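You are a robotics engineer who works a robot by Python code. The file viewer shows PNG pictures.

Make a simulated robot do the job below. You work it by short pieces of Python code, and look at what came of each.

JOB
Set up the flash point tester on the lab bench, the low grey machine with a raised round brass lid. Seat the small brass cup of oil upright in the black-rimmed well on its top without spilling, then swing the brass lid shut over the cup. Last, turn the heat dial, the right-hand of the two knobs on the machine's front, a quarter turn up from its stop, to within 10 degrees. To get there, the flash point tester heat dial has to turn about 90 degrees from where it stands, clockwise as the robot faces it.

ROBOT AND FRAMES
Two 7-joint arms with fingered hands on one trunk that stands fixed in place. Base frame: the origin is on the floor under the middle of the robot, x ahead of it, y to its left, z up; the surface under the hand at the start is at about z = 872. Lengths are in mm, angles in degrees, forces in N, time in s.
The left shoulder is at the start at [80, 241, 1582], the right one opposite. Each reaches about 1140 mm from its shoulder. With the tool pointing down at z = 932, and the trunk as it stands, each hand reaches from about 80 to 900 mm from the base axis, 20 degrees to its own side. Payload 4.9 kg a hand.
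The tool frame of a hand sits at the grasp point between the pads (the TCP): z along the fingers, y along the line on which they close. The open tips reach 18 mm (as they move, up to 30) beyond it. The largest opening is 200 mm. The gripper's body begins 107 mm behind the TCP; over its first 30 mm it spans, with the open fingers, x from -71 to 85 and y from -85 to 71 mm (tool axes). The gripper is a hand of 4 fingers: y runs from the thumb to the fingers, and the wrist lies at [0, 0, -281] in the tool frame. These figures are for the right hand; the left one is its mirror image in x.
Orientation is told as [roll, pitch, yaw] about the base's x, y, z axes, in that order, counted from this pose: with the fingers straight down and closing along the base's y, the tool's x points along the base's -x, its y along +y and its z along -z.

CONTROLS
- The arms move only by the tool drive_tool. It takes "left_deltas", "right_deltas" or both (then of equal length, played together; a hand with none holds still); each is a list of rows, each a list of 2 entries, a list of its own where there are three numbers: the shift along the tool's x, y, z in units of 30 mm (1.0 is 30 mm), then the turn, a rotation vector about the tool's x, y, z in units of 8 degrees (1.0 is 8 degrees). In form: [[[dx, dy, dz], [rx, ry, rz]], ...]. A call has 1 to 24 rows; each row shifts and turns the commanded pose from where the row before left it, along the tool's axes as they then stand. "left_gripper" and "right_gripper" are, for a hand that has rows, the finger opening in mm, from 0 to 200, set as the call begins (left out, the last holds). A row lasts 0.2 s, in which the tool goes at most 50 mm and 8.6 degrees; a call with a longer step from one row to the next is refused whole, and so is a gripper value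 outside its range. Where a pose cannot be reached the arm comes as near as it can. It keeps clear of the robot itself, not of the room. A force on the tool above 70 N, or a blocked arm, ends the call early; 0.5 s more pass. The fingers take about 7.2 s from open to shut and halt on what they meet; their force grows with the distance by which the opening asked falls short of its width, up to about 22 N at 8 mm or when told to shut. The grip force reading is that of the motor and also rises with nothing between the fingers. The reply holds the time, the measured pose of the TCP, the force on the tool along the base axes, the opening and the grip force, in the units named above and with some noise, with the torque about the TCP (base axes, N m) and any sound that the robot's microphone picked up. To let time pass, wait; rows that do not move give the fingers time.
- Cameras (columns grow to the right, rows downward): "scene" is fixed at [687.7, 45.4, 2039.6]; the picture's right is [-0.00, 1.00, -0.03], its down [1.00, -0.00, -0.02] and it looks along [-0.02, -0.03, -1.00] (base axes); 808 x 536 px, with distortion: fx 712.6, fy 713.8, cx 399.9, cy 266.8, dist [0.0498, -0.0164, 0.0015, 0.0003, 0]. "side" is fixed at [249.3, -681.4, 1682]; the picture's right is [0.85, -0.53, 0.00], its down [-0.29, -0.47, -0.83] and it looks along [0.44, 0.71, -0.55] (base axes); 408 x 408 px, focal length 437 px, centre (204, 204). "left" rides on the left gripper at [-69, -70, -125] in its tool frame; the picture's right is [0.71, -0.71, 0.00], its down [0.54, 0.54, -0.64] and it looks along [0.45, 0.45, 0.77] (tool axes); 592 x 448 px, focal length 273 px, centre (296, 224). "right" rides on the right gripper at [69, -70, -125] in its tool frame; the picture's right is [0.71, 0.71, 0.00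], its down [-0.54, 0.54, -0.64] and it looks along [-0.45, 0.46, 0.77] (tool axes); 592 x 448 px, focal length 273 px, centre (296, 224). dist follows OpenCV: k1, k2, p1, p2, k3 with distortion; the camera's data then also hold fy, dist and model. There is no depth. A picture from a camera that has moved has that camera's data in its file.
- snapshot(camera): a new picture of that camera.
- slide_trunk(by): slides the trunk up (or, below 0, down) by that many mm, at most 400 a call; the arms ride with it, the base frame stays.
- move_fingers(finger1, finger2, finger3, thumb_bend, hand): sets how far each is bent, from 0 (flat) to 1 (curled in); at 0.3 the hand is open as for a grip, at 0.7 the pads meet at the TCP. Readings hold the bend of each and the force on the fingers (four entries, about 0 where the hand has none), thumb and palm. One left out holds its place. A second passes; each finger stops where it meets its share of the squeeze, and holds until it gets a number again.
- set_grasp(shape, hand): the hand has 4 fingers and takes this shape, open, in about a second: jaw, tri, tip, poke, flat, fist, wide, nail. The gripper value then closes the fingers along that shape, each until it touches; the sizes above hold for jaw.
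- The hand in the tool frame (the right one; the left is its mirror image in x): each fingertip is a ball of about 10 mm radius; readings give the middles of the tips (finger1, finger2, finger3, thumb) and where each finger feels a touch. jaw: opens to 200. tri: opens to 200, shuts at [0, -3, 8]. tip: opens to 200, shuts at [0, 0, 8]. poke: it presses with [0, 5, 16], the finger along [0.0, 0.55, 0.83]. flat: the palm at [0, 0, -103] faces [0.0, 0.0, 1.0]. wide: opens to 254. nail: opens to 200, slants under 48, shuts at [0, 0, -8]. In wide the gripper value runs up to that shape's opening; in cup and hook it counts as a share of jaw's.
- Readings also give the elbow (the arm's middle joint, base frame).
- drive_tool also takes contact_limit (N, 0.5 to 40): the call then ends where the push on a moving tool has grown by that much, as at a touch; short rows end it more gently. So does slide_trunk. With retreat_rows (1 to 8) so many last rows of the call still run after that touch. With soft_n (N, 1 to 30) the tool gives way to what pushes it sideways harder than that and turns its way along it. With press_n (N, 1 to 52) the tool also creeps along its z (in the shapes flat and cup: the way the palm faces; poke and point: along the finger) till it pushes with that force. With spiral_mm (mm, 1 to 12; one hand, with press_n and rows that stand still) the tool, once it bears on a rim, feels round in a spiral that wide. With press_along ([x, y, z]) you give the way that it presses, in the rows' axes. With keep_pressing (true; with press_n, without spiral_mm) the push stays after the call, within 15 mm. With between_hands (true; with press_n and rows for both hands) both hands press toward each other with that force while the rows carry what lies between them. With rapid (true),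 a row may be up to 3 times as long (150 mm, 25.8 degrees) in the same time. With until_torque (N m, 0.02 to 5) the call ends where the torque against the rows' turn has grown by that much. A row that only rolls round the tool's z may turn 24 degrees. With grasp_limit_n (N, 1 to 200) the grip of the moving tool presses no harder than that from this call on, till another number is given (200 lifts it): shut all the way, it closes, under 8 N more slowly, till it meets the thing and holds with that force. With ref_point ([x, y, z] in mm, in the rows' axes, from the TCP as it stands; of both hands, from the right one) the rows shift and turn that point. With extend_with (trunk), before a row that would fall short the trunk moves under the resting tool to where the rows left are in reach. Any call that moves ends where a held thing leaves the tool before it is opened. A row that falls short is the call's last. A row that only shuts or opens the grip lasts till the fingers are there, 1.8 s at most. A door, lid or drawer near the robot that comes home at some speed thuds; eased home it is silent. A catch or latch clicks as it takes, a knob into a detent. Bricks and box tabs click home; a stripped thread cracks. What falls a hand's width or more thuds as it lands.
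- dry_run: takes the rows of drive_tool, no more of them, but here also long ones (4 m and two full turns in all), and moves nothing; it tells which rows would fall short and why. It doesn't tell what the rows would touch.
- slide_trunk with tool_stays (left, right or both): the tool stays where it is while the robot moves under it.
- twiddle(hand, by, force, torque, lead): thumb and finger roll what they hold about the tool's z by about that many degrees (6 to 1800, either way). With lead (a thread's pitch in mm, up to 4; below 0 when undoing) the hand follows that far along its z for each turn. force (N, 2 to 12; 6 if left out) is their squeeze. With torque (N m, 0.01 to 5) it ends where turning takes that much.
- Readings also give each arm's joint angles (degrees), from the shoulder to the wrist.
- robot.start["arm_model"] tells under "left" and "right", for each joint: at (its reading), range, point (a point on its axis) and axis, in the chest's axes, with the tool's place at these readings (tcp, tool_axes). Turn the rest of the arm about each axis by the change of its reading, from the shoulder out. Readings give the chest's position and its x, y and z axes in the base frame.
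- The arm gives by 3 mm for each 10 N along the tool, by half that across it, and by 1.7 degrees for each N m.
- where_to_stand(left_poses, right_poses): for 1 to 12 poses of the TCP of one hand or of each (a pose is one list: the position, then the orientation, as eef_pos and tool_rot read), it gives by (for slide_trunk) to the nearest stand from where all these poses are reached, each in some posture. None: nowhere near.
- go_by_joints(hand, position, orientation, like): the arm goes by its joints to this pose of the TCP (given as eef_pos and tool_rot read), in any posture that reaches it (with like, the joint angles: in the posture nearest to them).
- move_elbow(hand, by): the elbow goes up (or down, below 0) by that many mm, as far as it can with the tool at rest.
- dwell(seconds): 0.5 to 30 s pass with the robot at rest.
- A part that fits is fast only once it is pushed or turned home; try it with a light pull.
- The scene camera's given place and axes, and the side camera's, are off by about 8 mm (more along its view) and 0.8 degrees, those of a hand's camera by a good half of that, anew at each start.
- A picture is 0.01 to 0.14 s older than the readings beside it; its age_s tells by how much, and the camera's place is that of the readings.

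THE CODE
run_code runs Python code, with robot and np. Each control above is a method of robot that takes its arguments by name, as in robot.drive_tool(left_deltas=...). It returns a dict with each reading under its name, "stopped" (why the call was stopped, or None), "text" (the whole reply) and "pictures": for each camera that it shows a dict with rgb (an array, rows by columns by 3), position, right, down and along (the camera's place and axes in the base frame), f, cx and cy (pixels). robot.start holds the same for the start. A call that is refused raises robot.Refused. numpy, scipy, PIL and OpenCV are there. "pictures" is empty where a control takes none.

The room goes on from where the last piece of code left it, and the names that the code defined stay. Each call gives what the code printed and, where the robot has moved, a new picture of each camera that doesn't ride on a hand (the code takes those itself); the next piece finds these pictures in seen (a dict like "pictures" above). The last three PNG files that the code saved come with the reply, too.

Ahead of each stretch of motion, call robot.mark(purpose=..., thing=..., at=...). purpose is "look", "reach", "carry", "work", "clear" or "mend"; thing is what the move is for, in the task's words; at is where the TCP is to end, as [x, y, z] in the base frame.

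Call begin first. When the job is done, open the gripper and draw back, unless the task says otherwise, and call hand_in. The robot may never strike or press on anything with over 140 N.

Request:
begin()

```text
The code runs in /workdir/runs/start0.
t: 0.0
left_eef_pos: [641.5, 238.2, 1405.5]
left_tool_rot: [0.1, 0.0, -0.1]
left_ft_force: [-0.5, 0.3, 0.2]
left_wrist_torque: [0.01, -0.02, -0.01]
left_finger_gap: 200.0
left_grasp_force: 0.0
left_shape: jaw
left_bend: [0.3, 0.3, 0.3, 0.3]
left_finger forces: [0.0, 0.0, 0.1, 0.0, 0.0, 0.1]
left_fingertips: [[-110.7, -0.1, 8.3], [0.3, 110.4, 7.9], [110.4, -0.5, 7.9], [0.1, -109.7, 8.4]]
left_joint angles: [-47.6, 79.1, 66.6, 109.6, -86.8, -115.4, 31.0]
left_elbow: [405.5, -59.7, 1513.7]
right_eef_pos: [738.5, -340.7, 1365.3]
right_tool_rot: [0.0, 0.1, 0.0]
right_ft_force: [0.2, 0.3, 0.3]
right_wrist_torque: [0.01, -0.02, 0.02]
right_finger_gap: 200.0
right_grasp_force: 0.0
right_shape: jaw
right_bend: [0.3, 0.3, 0.3, 0.3]
right_finger forces: [0.0, 0.1, 0.0, 0.0, 0.1, 0.1]
right_fingertips: [[109.1, 0.0, 7.3], [0.6, 109.3, 7.7], [-109.3, -0.3, 8.9], [-0.2, -109.7, 8.0]]
right_joint angles: [-35.1, 100.3, 92.3, 91.1, 80.0, 87.4, 34.3]
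right_elbow: [463.7, -20.9, 1661.1]
trunk travel left (down, up): [-600.0, 240.0]
chest position: [7.8, -0.5, 1580.9]
chest axes: [[1.0, 0.0004, -0.0053], [-0.0004, 1.0, 0.0005], [0.0053, -0.0005, 1.0]]
at 0 s; pictures: scene, side
```

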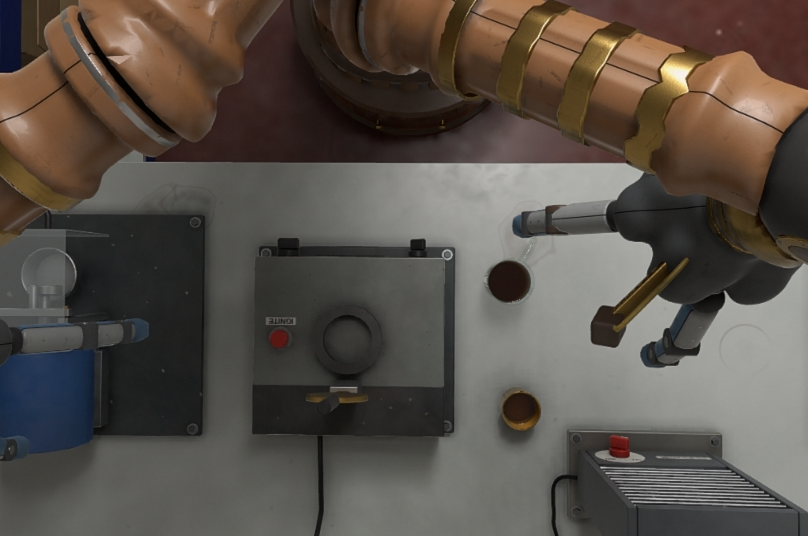

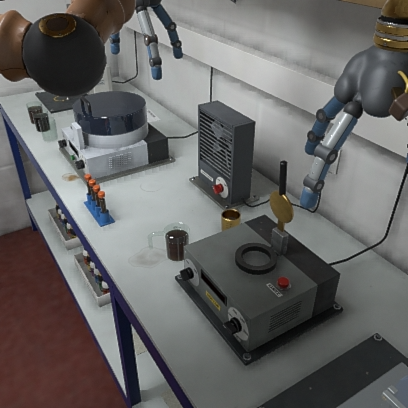

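```python
from PIL import Image
import cv2, json
print(robot.start.keys())
P={}
for c in ['scene','side','left','right']:
    r=robot.snapshot(camera=c)
    P[c]=r['pictures'][c]
    print(c,{k:v for k,v in P[c].items() if k!='rgb'})
def crop(p,x0,y0,x1,y1,s,name):
    im=Image.fromarray(p['rgb']).crop((x0,y0,x1,y1)).resize(((x1-x0)*s,(y1-y0)*s),Image.BICUBIC); im.save(name)
crop(P['scene'],230,210,570,460,4,'a.png')
crop(P['side'],140,140,360,380,5,'b.png')
Image.fromarray(np.hstack([P['left']['rgb'],P['right']['rgb']])).save('c.png')
print(robot.start['arm_model'])
```

```text
dict_keys(['stopped', 'text', 't', 'left_eef_pos', 'left_tool_rot', 'left_ft_force', 'left_wrist_torque', 'left_finger_gap', 'left_grasp_force', 'left_shape', 'left_bend', 'left_finger forces', 'left_fingertips', 'left_joint angles', 'left_elbow', 'right_eef_pos', 'right_tool_rot', 'right_ft_force', 'right_wrist_torque', 'right_finger_gap', 'right_grasp_force', 'right_shape', 'right_bend', 'right_finger forces', 'right_fingertips', 'right_joint angles', 'right_elbow', 'trunk travel left (down, up)', 'chest position', 'chest axes', 'pictures', 'arm_model'])
scene {'position': array([ 687.7,   45.4, 2039.6]), 'right': array([-4.000e-04,  9.995e-01, -3.040e-02]), 'down': array([ 9.998e-01, -3.000e-04, -2.180e-02]), 'along': array([-0.0218, -0.0304, -0.9993]), 'f': 712.6, 'cx': 399.9, 'cy': 266.8, 'fy': 713.8, 'dist': array([ 0.0498, -0.0164,  0.0015,  0.0003,  0.    ]), 'model': 'radial', 'age_s': 0.036}
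side {'position': array([ 249.3, -681.4, 1682. ]), 'right': array([ 0.8505, -0.5259,  0.    ]), 'down': array([-0.2905, -0.4698, -0.8336]), 'along': array([ 0.4384,  0.709 , -0.5524]), 'f': 436.7, 'cx': 204.0, 'cy': 204.0, 'age_s': 0.029}
left {'position': array([ 711.1,  167.4, 1530.2]), 'right': array([-7.068e-01, -7.074e-01,  2.000e-04]), 'down': array([-0.5417,  0.5413,  0.6431]), 'along': array([-0.455 ,  0.4545, -0.7658]), 'f': 273.1, 'cx': 296.0, 'cy': 224.0, 'age_s': 0.039}
right {'position': array([ 668.3, -409.9, 1488.8]), 'right': array([-0.707 ,  0.7072,  0.0011]), 'down': array([0.5416, 0.5404, 0.644 ]), 'along': array([ 0.4549,  0.4559, -0.765 ]), 'f': 273.1, 'cx': 296.0, 'cy': 224.0, 'age_s': 0.04}
{'left': {'at': [-47.61, 79.14, 66.64, 109.63, -86.83, -115.39, 30.95], 'range': [[-107.0, 107.0], [-66.0, 124.0], [-147.0, 147.0], [2.0, 147.0], [-164.0, 164.0], [-115.0, 115.0], [-172.0, 172.0]], 'point': [[71.0, 241.7, 110.7], [71.6, 241.7, 0.4], [160.5, 144.3, -24.3], [398.2, -59.4, -65.8], [495.1, 22.5, -10.4], [624.6, 240.0, 110.9], [625.2, 239.9, 40.9]], 'axis': [[-0.0053, 0.0005, 1.0], [-0.7386, -0.6741, -0.0036], [-0.6631, 0.7255, 0.1845], [-0.1811, -0.3947, 0.9008], [-0.4613, -0.7748, -0.4322], [0.8572, -0.5149, 0.0082], [-0.0091, 0.0009, 1.0]], 'slides': [False, False, False, False, False, False, False], 'tcp': [627.1, 239.7, -169.8], 'tool_axes': [[-1.0, 0.0006, -0.0091], [0.0007, 1.0, -0.0009], [0.0091, -0.0009, -1.0]]}, 'right': {'at': [-35.08, 100.27, 92.28, 91.15, 79.98, 87.43, 34.33], 'range': [[-107.0, 107.0], [-66.0, 124.0], [-147.0, 147.0], [2.0, 147.0], [-164.0, 164.0], [-115.0, 115.0], [-172.0, 172.0]], 'point': [[71.0, -240.2, 111.0], [71.6, -240.2, 0.6], [179.5, -164.3, 25.1], [455.3, -21.0, 80.7], [563.6, -107.2, 83.0], [721.9, -338.7, 71.9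], [722.6, -338.7, 1.9]], 'axis': [[0.0053, -0.0005, -1.0], [0.5747, -0.8183, 0.0034], [0.8043, 0.5656, 0.1822], [0.1281, 0.1345, -0.9826], [0.5641, -0.8248, -0.0394], [0.8256, 0.5642, 0.0078], [0.0095, -0.0001, -1.0]], 'slides': [False, False, False, False, False, False, False], 'tcp': [724.6, -338.7, -208.8], 'tool_axes': [[-1.0, -0.0003, -0.0095], [-0.0003, 1.0, -0.0001], [0.0095, -0.0001, -1.0]]}}
at 0 s; pictures: a.png, b.png, c.png
```

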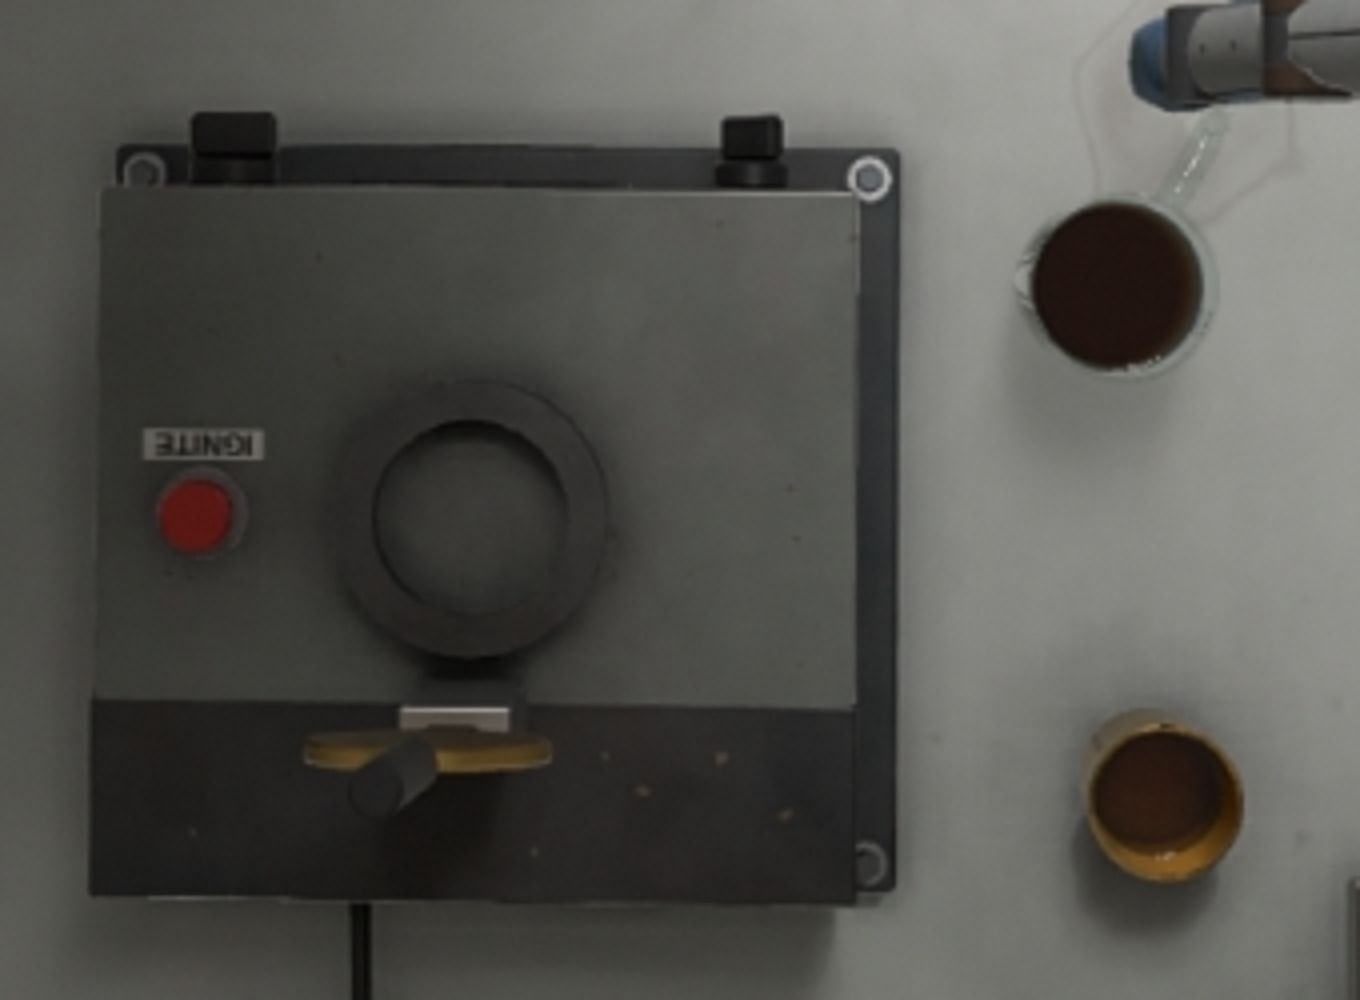

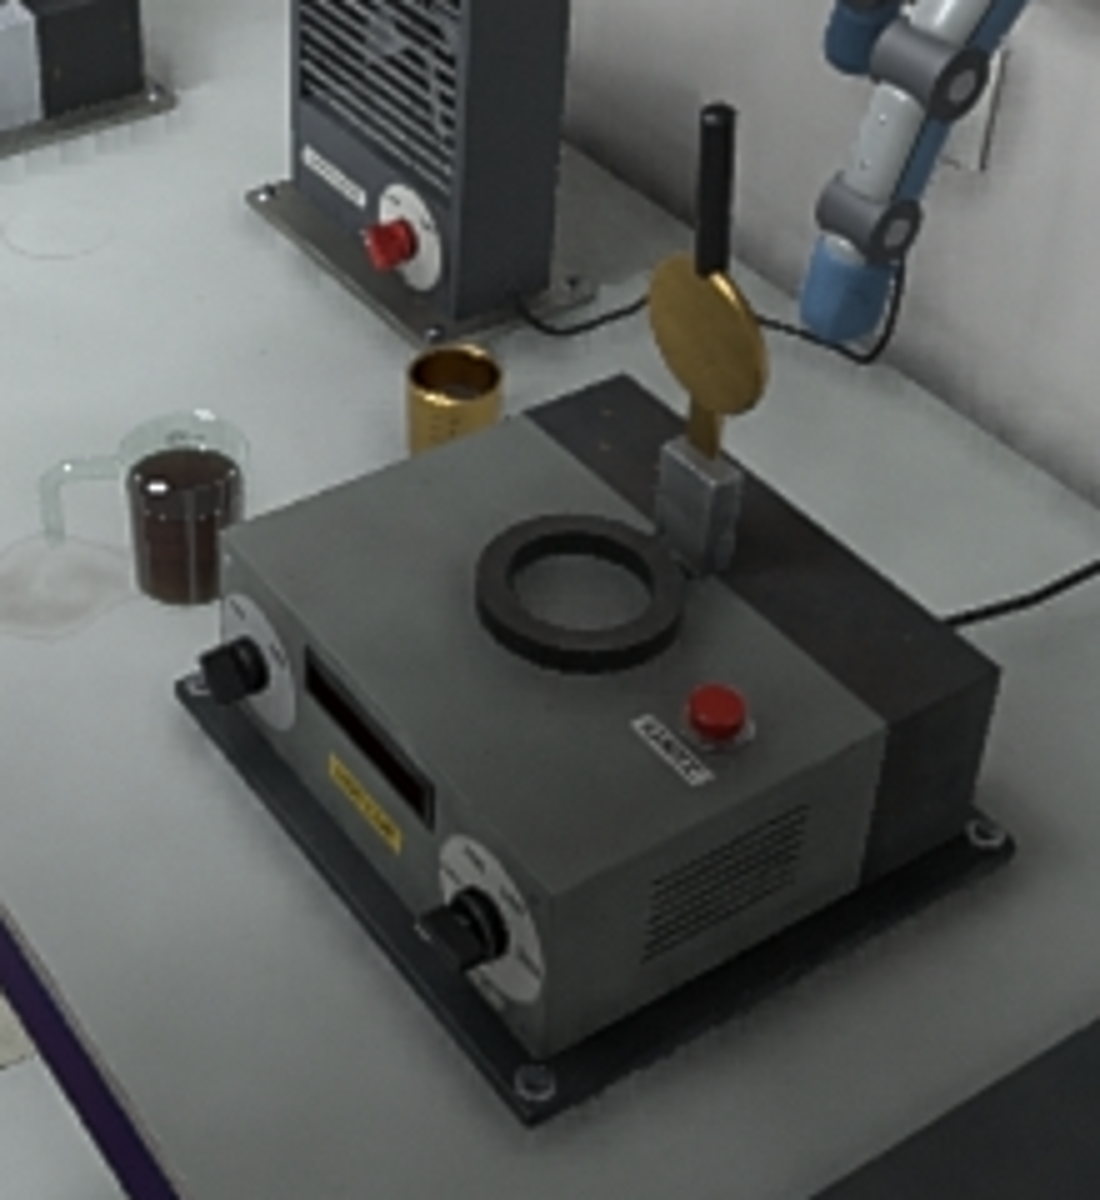

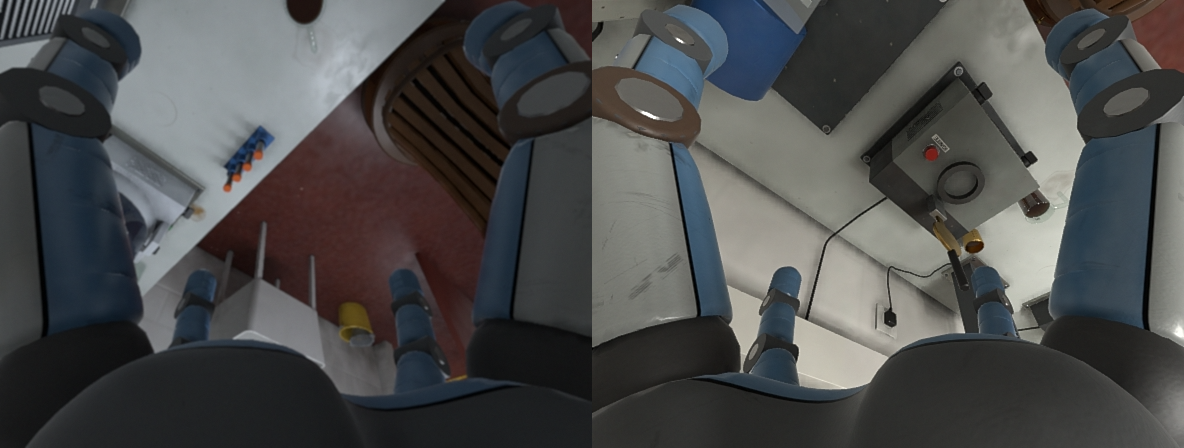

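```python
def avg(c,n=8):
    ims=[];p=None
    for i in range(n):
        p=robot.snapshot(camera=c)['pictures'][c]; ims.append(p['rgb'].astype(float))
    p=dict(p); p['rgbf']=np.mean(ims,0); p['rgb']=np.clip(p['rgbf']+.5,0,255).astype(np.uint8); return p
for c in ['scene','side','left','right']: P[c]=avg(c,8)
P0=dict(P)
def ray(p,u,v):
    fy=p.get('fy',p['f'])
    if 'dist' in p:
        K=np.array([[p['f'],0,p['cx']],[0,fy,p['cy']],[0,0,1]])
        x,y=cv2.undistortPoints(np.array([[[u,v]]],float),K,np.array(p['dist'],float))[0,0]
    else: x,y=(u-p['cx'])/p['f'],(v-p['cy'])/fy
    d=x*p['right']+y*p['down']+p['along']; return np.array(p['position'],float),d/np.linalg.norm(d)
def proj(p,X):
    X=np.atleast_2d(np.array(X,float))-p['position']
    x=X@p['right']/(X@p['along']); y=X@p['down']/(X@p['along'])
    if 'dist' in p:
        k1,k2,p1,p2,k3=p['dist']; r2=x*x+y*y; k=1+k1*r2+k2*r2**2+k3*r2**3
        x,y=x*k+2*p1*x*y+p2*(r2+2*x*x), y*k+p1*(r2+2*y*y)+2*p2*x*y
    return np.c_[p['cx']+p['f']*x,p['cy']+p.get('fy',p['f'])*y]
def onz(p,u,v,z):
    o,d=ray(p,u,v); return o+d*(z-o[2])/d[2]
def tri(*obs):
    A=np.zeros((3,3));b=np.zeros(3);R=[]
    for p,u,v in obs:
        o,d=ray(p,u,v);M=np.eye(3)-np.outer(d,d);A+=M;b+=M@o;R.append((o,M))
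    X=np.linalg.solve(A,b); return X.round(1),[round(np.linalg.norm(M@(X-o)),1) for o,M in R]
from PIL import ImageDraw
def crop(p,x0,y0,x1,y1,s,name,g=1.0,grid=10,pts=None):
    a=p.get('rgbf',p['rgb'].astype(float)); a=(255*(a/255)**g).astype(np.uint8)
    im=Image.fromarray(a).crop((x0,y0,x1,y1)).resize(((x1-x0)*s,(y1-y0)*s),Image.BICUBIC)
    d=ImageDraw.Draw(im)
    if grid:
        for x in range((x0//grid+1)*grid,x1,grid):
            X=(x-x0+.5)*s; d.line([X,0,X,8],fill=(255,255,0)); d.text((X-8,9),str(x),fill=(255,255,0))
        for y in range((y0//grid+1)*grid,y1,grid):
            Y=(y-y0+.5)*s; d.line([0,Y,8,Y],fill=(255,255,0)); d.text((10,Y-5),str(y),fill=(255,255,0))
    if pts is not None:
        for u,v in pts:
            X=(u-x0+.5)*s;Y=(v-y0+.5)*s; d.ellipse([X-1.5,Y-1.5,X+1.5,Y+1.5],fill=(0,255,0))
    im.save(name)
crop(P['scene'],240,225,470,450,5,'a.png',g=.7)
crop(P['side'],160,150,350,370,6,'b.png',g=.7)
crop(P['right'],260,50,480,300,5,'c.png',g=.7)
```

```text
at 0 s; pictures: a.png, b.png, c.png
```

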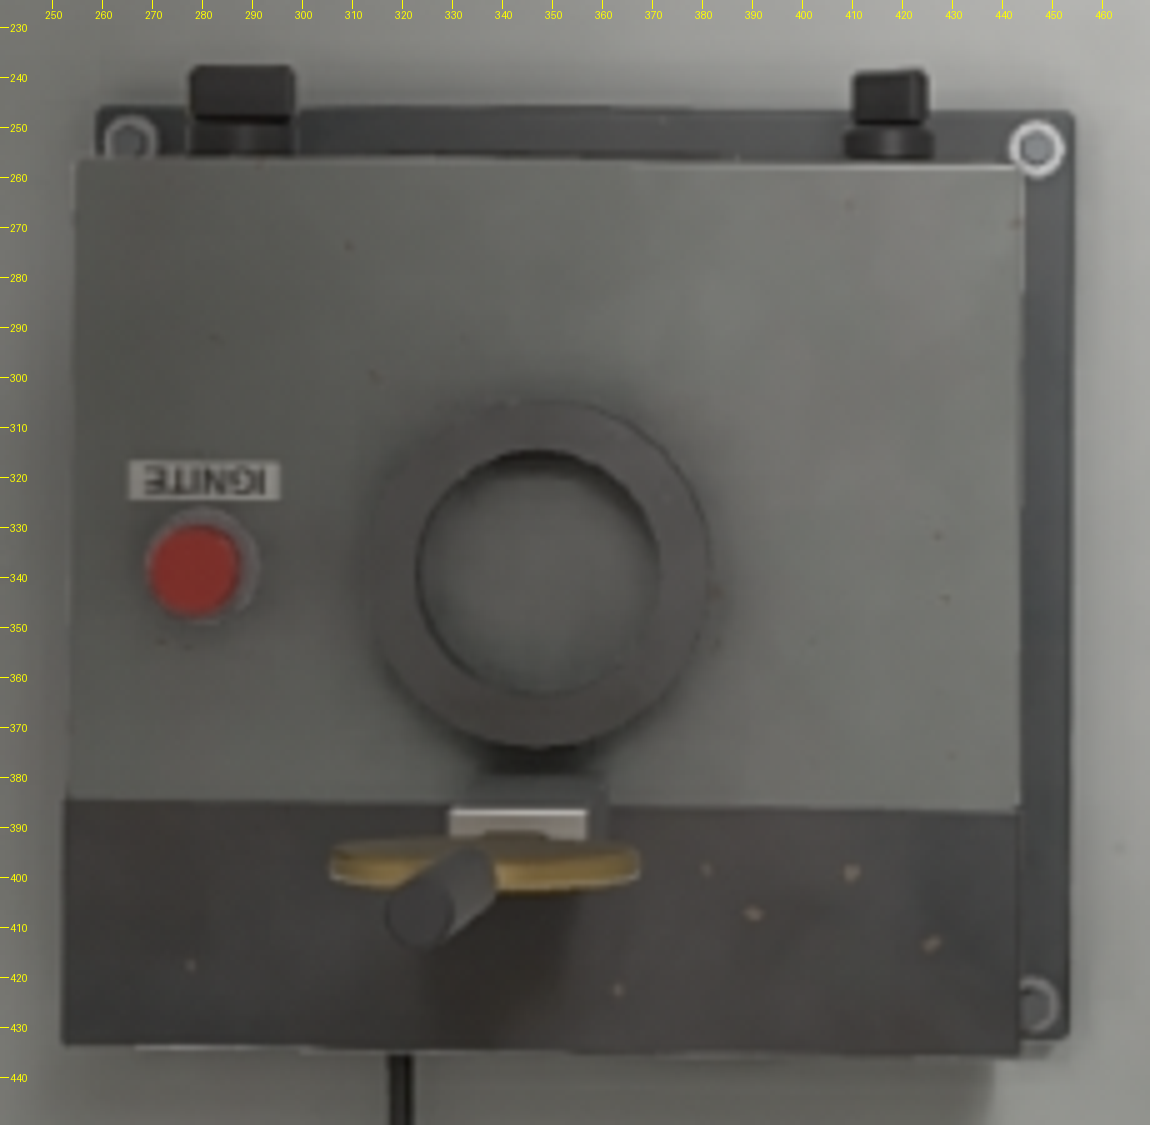

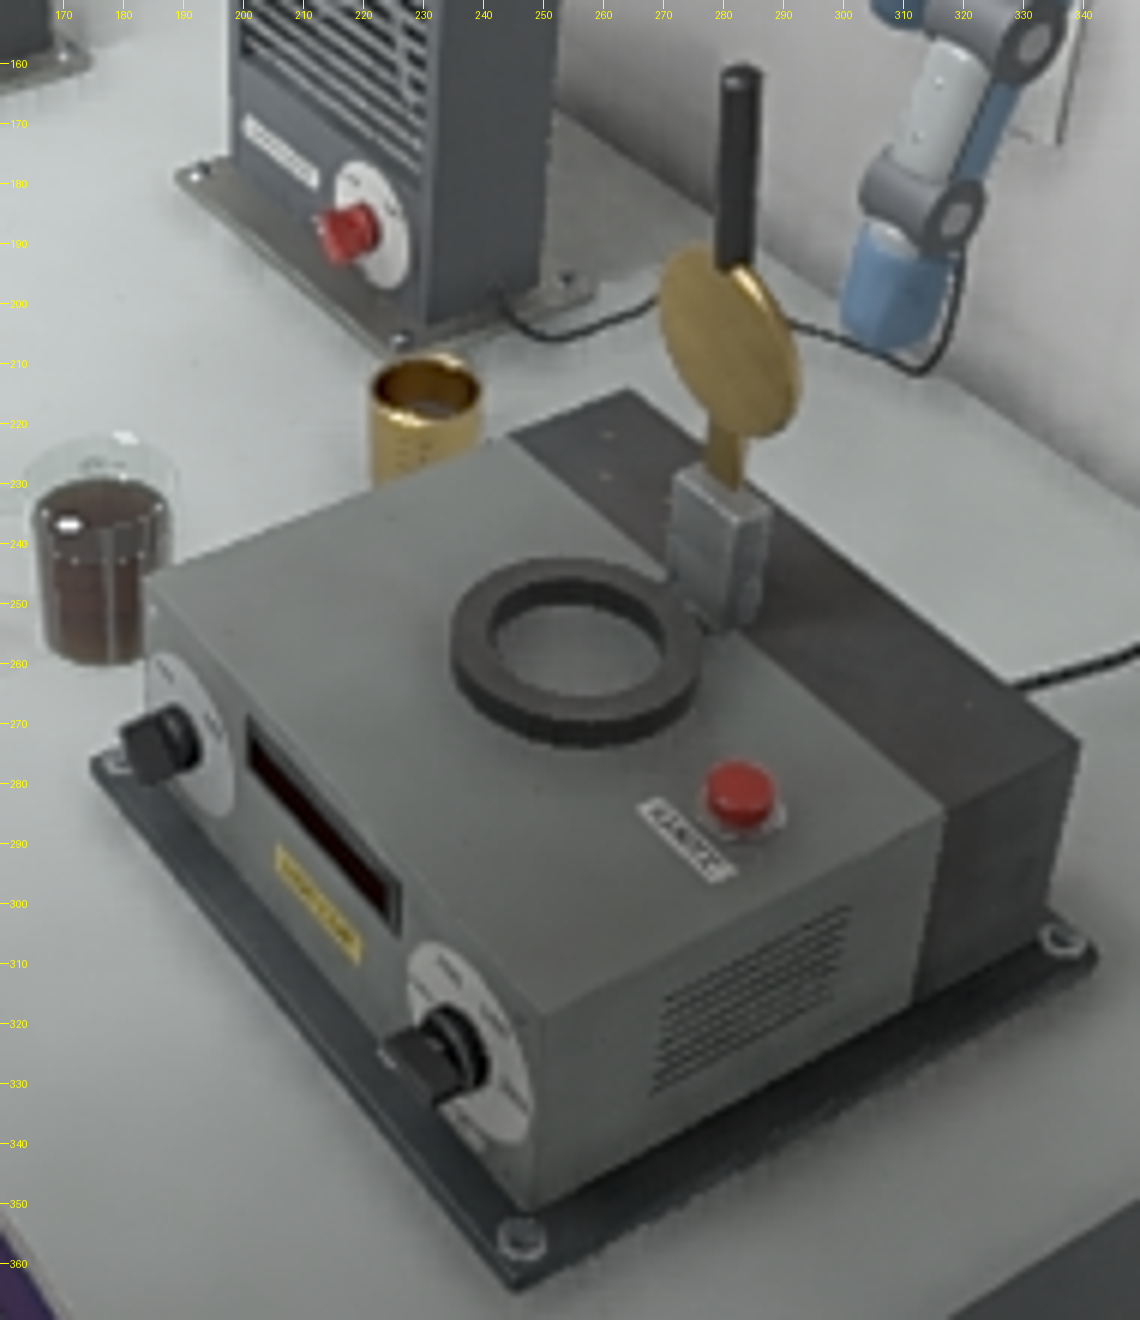

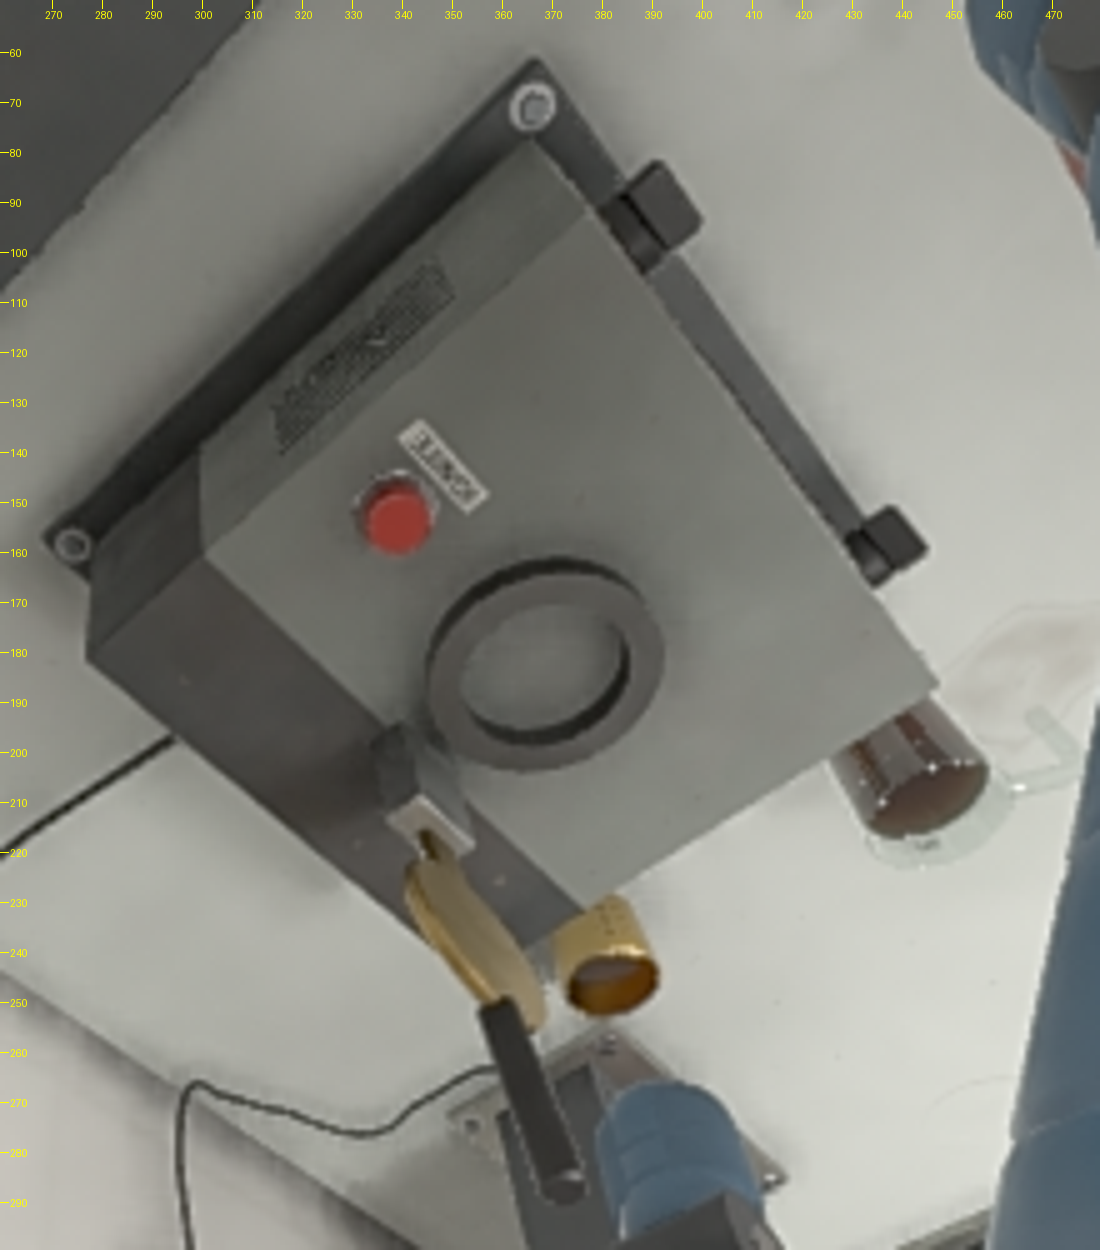

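```python
crop(P['scene'],470,190,740,530,4,'a.png',g=.7)
crop(P['scene'],0,190,260,500,4,'b.png',g=.7)
crop(P['side'],0,0,408,408,3,'c.png',g=.8,grid=20)
```

```text
at 0 s; pictures: a.png, b.png, c.png
```

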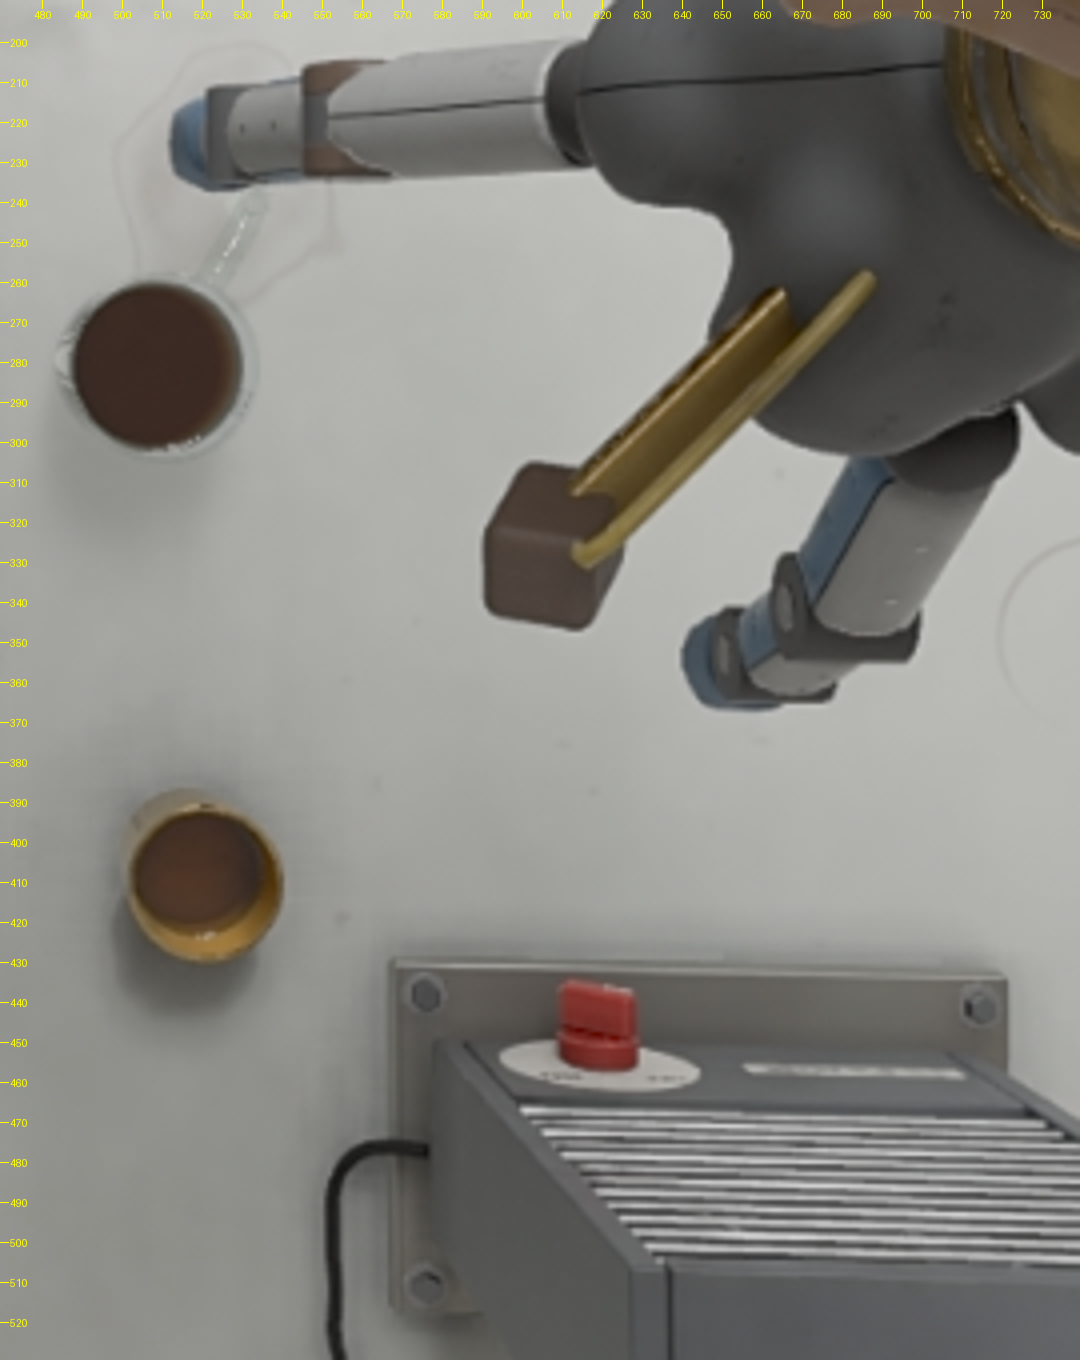

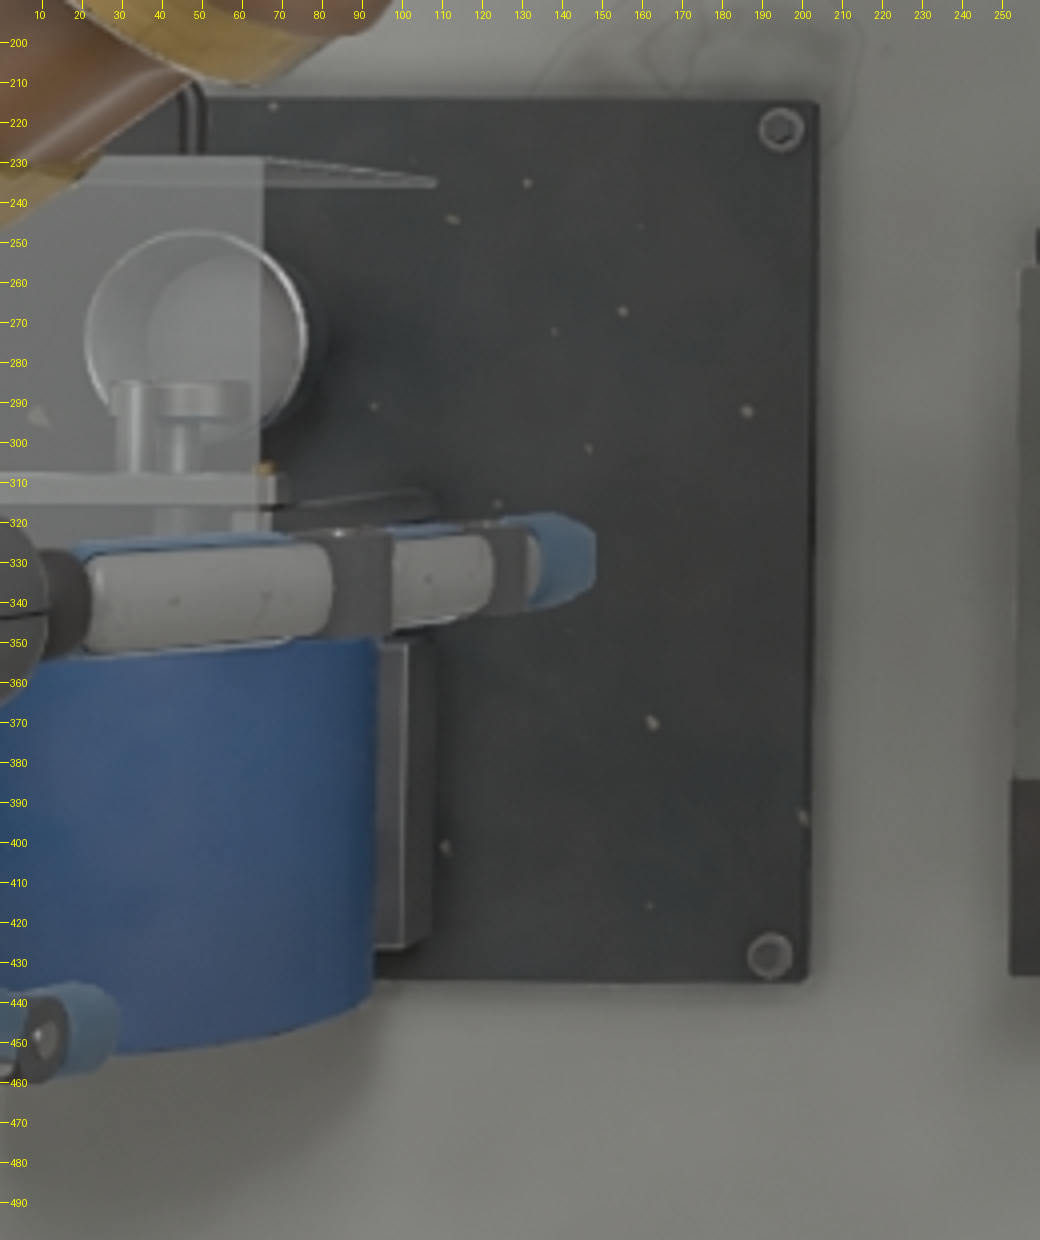

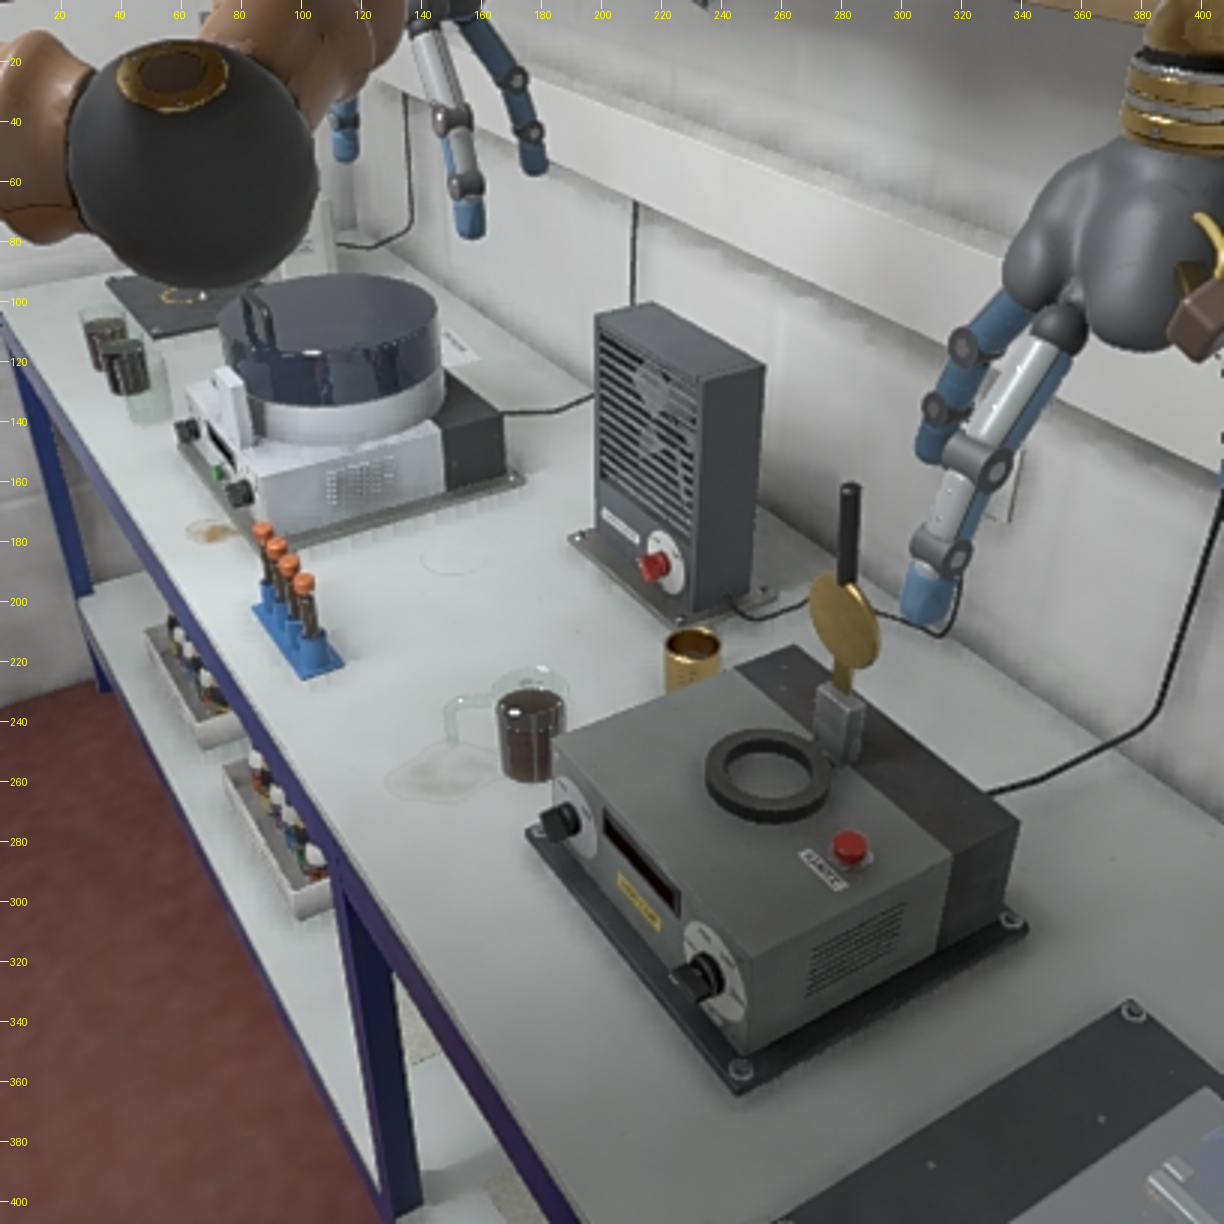

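```python
from scipy.spatial.transform import Rotation as Rot
from scipy.optimize import least_squares
R0=np.diag([-1.,1,-1])
def Rm(rpy): return Rot.from_euler('xyz',rpy,degrees=True).as_matrix()@R0
def rpy(R): return Rot.from_matrix(R@R0.T).as_euler('xyz',degrees=True)
S=robot.start
tips={h:[np.array(S[h+'_eef_pos'])+Rm(S[h+'_tool_rot'])@np.array(t) for t in S[h+'_fingertips']] for h in['left','right']}
for h in tips:
    print(h,np.round(tips[h],1))
    for c in ['scene','side',h]: print(c,proj(P[c],tips[h]).round(1).tolist())
OBS={
'tfr':dict(scene=(254.5,256.5),side=(250.3,318.8),right=(376.9,91.9)),
'tfl':dict(scene=(444.3,258.1),side=(183.3,246.2),right=(447.5,186.5)),
'tbr':dict(scene=(251.9,433.5),side=(339.7,273.2),right=(276.7,180.9)),
'tbl':dict(scene=(443.5,435.9),side=(264.3,214.2)),
'sr':dict(scene=(252.5,384.3),side=(317,284.2),right=(300.5,160.5)),
'sl':dict(scene=(443.5,386.7),side=(244.2,222)),
'btn':dict(scene=(278.3,338.7),side=(282.8,280.7),right=(339.1,153.9)),
'bfr':dict(scene=(265.5,252.9),side=(246.5,355.5),right=(366.1,70.7)),
'bbr':dict(side=(336.7,305.5),right=(273.7,158.7)),
'htop':dict(scene=(323.5,406.9),side=(283.2,162),right=(372.1,286.5)),
'ring':dict(scene=(347.1,338.9),side=(255.5,255.5),right=(368.9,183.9)),
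'cup':dict(scene=(521,410.5),side=(230.5,214.2),right=(381.9,246.3)),
'hfr':dict(scene=(576,437.75),side=(226.3,206.2),right=(381.1,258.3)),
'hfl':dict(scene=(714.5,440.75),side=(192.7,178.2),right=(413.9,285.5)),
'hbr':dict(scene=(576.25,511),side=(254.2,196.5),right=(353.9,274.7)),
'pbl':dict(scene=(191.75,428.5),side=(377.5,335.8),right=(234.5,129)),
}
for k,o in OBS.items(): print(k,tri(*[(P[c],*uv) for c,uv in o.items()]))
crop(P['right'],0,0,592,448,2,'a.png',g=.7,grid=20,pts=proj(P['right'],tips['right']))
crop(P['left'],0,0,592,448,2,'b.png',g=.6,grid=20,pts=proj(P['left'],tips['left']))
```

```text
left [[ 752.2  237.9 1397.2]
 [ 641.4  348.6 1397.8]
 [ 531.1  237.9 1397.6]
 [ 641.2  128.5 1396.9]]
scene [[639.4, 355.7], [767.4, 230.1], [638.0, 106.5], [514.2, 230.6]]
side [[180.4, 59.5], [118.2, 55.2], [89.8, 74.4], [159.2, 79.9]]
left [[108.8, 59.0], [195.9, 288.3], [394.0, 287.9], [476.7, 62.1]]
right [[ 629.4 -340.7 1358.2]
 [ 737.9 -231.4 1357.6]
 [ 847.8 -341.  1356.2]
 [ 738.7 -450.4 1357.3]]
scene [[20.4, 222.0], [133.3, 334.9], [17.3, 450.8], [-95.9, 336.4]]
side [[311.2, 203.6], [313.7, 153.2], [414.8, 164.3], [434.8, 219.6]]
right [[479.2, 61.3], [394.4, 287.5], [196.3, 286.5], [108.1, 60.2]]
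tfr (array([ 655.6, -208.6,  981.5]), [np.float64(7.9), np.float64(7.0), np.float64(11.3)])
tfl (array([657.5,  76.4, 971.6]), [np.float64(6.8), np.float64(10.5), np.float64(13.0)])
tbr (array([ 912.9, -210.7,  984. ]), [np.float64(5.8), np.float64(8.1), np.float64(11.8)])
tbl (array([912.4,  76.3, 989.8]), [np.float64(1.6), np.float64(1.6)])
sr (array([ 841.6, -210. ,  985.5]), [np.float64(6.2), np.float64(7.5), np.float64(11.3)])
sl (array([842.1,  75.9, 990.1]), [np.float64(2.6), np.float64(2.6)])
btn (array([ 774.6, -169.8,  995.9]), [np.float64(6.6), np.float64(8.4), np.float64(12.0)])
bfr (array([ 646.7, -216.3,  877.3]), [np.float64(9.3), np.float64(7.4), np.float64(12.7)])
bbr (array([ 904.2, -233.9,  911.3]), [np.float64(8.5), np.float64(8.5)])
htop (array([ 831.3,  -67.7, 1230. ]), [np.float64(3.4), np.float64(9.9), np.float64(10.5)])
ring (array([775.1, -68.6, 993.3]), [np.float64(6.5), np.float64(10.1), np.float64(13.0)])
cup (array([892.5, 197.9, 910.1]), [np.float64(5.7), np.float64(12.9), np.float64(15.2)])
hfr (array([943.5, 291.9, 866. ]), [np.float64(6.1), np.float64(14.7), np.float64(17.2)])
hfl (array([944.8, 513.2, 861.5]), [np.float64(4.5), np.float64(16.1), np.float64(17.3)])
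hbr (array([1058.6,  290.8,  868.1]), [np.float64(5.5), np.float64(13.3), np.float64(15.6)])
pbl (array([ 926.2, -332.9,  886.8]), [np.float64(7.4), np.float64(5.7), np.float64(10.9)])
at 0 s; pictures: a.png, b.png
```

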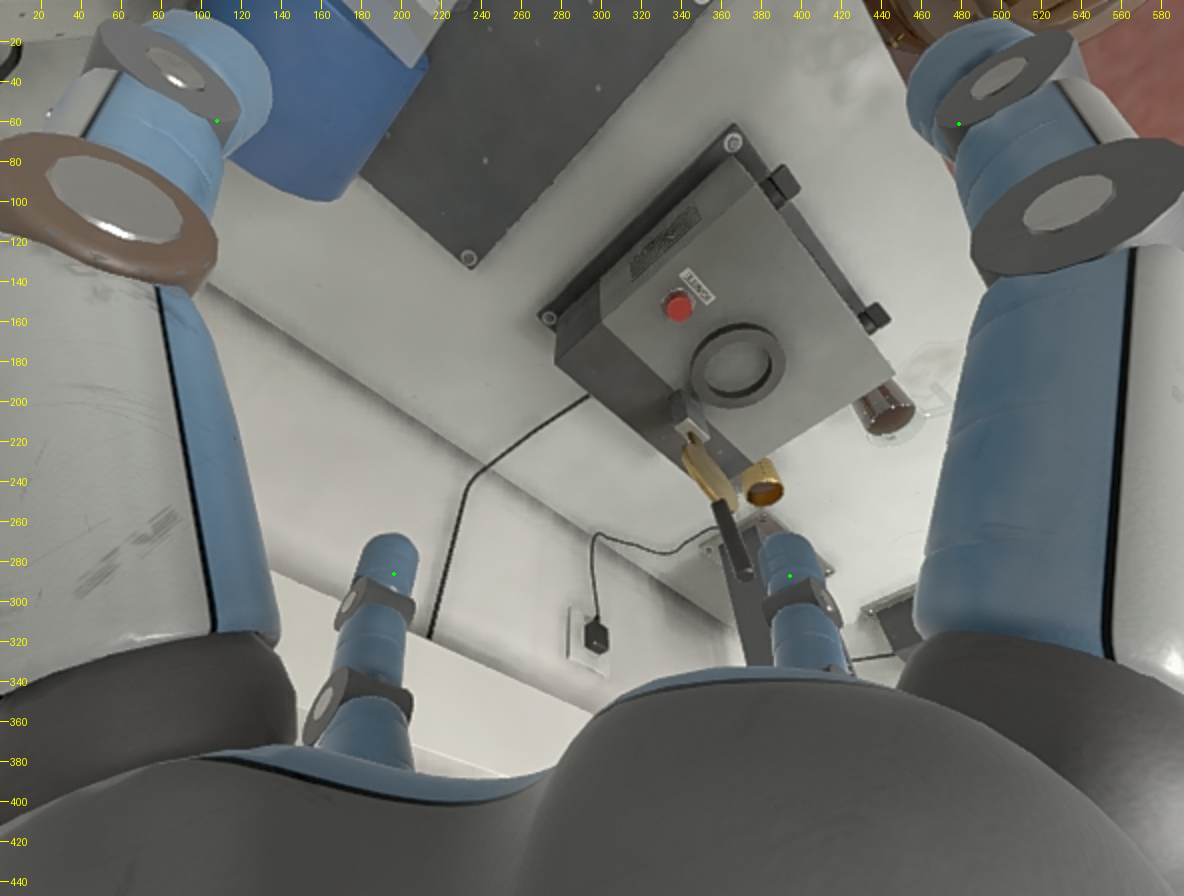

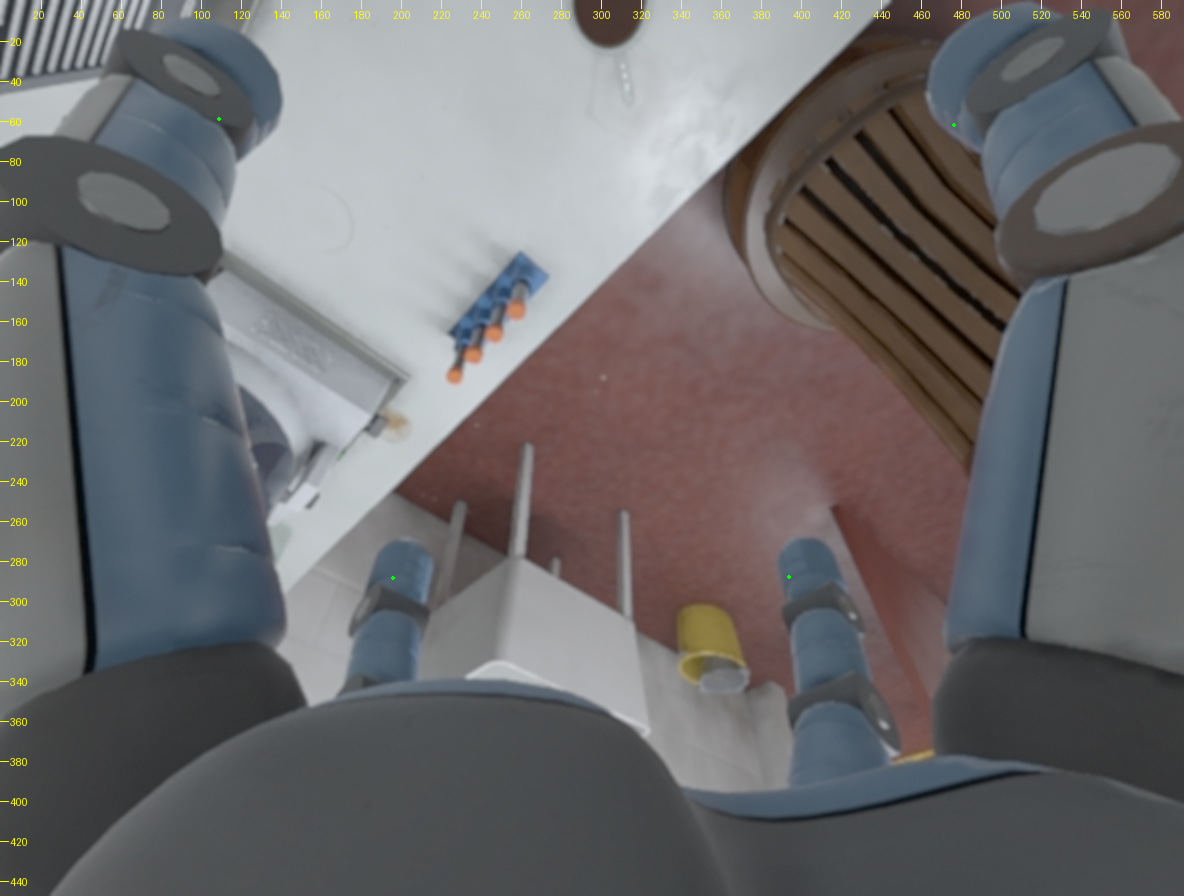

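```python
def corr(p,x):
    q=dict(p); B=np.array([p['right'],p['down'],p['along']]).T
    U,_,Vt=np.linalg.svd(B); B=U@Vt
    q['position']=p['position']+B@x[:3]; B2=B@Rot.from_rotvec(np.radians(x[3:6])).as_matrix()
    q['right'],q['down'],q['along']=B2.T; return q
cams=['scene','side','right']; keys=list(OBS)
TIPOBS=[('scene',tips['left'][3],(522.5,225),2.5),('scene',tips['left'][0],(650,354),3),('scene',tips['right'][1],(138,330),2.5),('scene',tips['right'][2],(19,447),2.5),
('side',tips['left'][0],(178,53.5),1),('side',tips['left'][1],(114.7,50),1),('side',tips['left'][3],(156.3,74.5),1),('side',tips['right'][0],(308,199.5),1.2),('side',tips['right'][1],(311,148),1.2)]
X0=np.concatenate([tri(*[(P[c],*uv) for c,uv in OBS[k].items()])[0] for k in keys])
def res(x):
    C={c:corr(P0[c],x[6*i:6*i+6]) for i,c in enumerate(cams)}; dz=x[18]
    X=dict(zip(keys,x[19:].reshape(-1,3))); r=[]
    for i,c in enumerate(cams):
        s=np.array([5,5,8,.5,.5,.5])*(0.6 if c=='right' else 1); r+=list(x[6*i:6*i+6]/s)
    r.append(dz/4)
    for k in keys:
        for c,uv in OBS[k].items(): r+=list((proj(C[c],X[k])[0]-uv)/0.5)
    for c,T,uv,s in TIPOBS: r+=list((proj(C[c],T+[0,0,dz])[0]-uv)/s)
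    zt=np.mean([X[k][2] for k in['tfr','tfl','tbr','tbl','sr','sl']])
    r+=[(X[k][2]-zt)/.7 for k in['tfr','tfl','tbr','tbl','sr','sl']]
    r+=[(X[k][2]-884)/4 for k in['bfr','bbr','hfr','hfl','hbr','pbl']]
    return np.array(r)
sol=least_squares(res,np.r_[np.zeros(19),X0]); x=sol.x
print(sol.cost,x[:18].reshape(3,6).round(2),x[18])
cov=np.linalg.inv(sol.jac.T@sol.jac); sd=np.sqrt(np.diag(cov))
CX={c:x[6*i:6*i+6] for i,c in enumerate(cams)}
C={c:corr(P0[c],CX[c]) for c in cams}
XW=dict(zip(keys,x[19:].reshape(-1,3)))
for k,s in zip(keys,sd[19:].reshape(-1,3)): print(k,XW[k].round(1),s.round(1))
crop(P['side'],215,295,265,350,18,'a.png',g=.6,grid=5)
crop(P['right'],360,220,400,260,20,'b.png',g=.8,grid=5)
crop(P['scene'],490,380,550,440,14,'c.png',g=.8,grid=5)
```

```text
22.90630606877361 [[-1.1   0.31 11.32 -0.37 -0.52 -0.23]
 [-0.    1.34  1.67 -0.3   0.35  0.04]
 [-0.64  6.04 -7.36 -0.33  0.6   0.19]] 2.9803345788788773
tfr [ 657.8 -211.7  985. ] [1.7 1.6 1.7]
tfl [658.5  67.1 984.4] [1.7 1.8 1.7]
tbr [ 915.9 -213.   984.9] [2.  1.7 1.7]
tbl [916.6  67.  984.8] [2.1 2.  1.8]
sr [ 844.7 -212.3  985.4] [1.9 1.7 1.7]
sl [846.   66.8 984.9] [2.  1.9 1.8]
btn [ 776.6 -172.8  999. ] [1.8 1.6 2. ]
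bfr [ 648.9 -219.8  881.6] [2.  1.9 2.1]
bbr [ 922.4 -221.4  882.9] [3.  2.4 3.1]
htop [ 831.4  -71.8 1235.3] [1.2 1.2 2. ]
ring [776.2 -72.9 999.1] [1.7 1.6 2. ]
cup [889.8 186.9 922.7] [2.3 2.4 2.4]
hfr [938.8 278.  881.3] [2.6 2.9 2.3]
hfl [938.3 490.4 881.7] [2.9 3.9 2.5]
hbr [1052.1  277.5  882.7] [3.  3.  2.4]
pbl [ 931.1 -335.3  883.8] [2.4 2.1 2.2]
at 0 s; pictures: a.png, b.png, c.png
```

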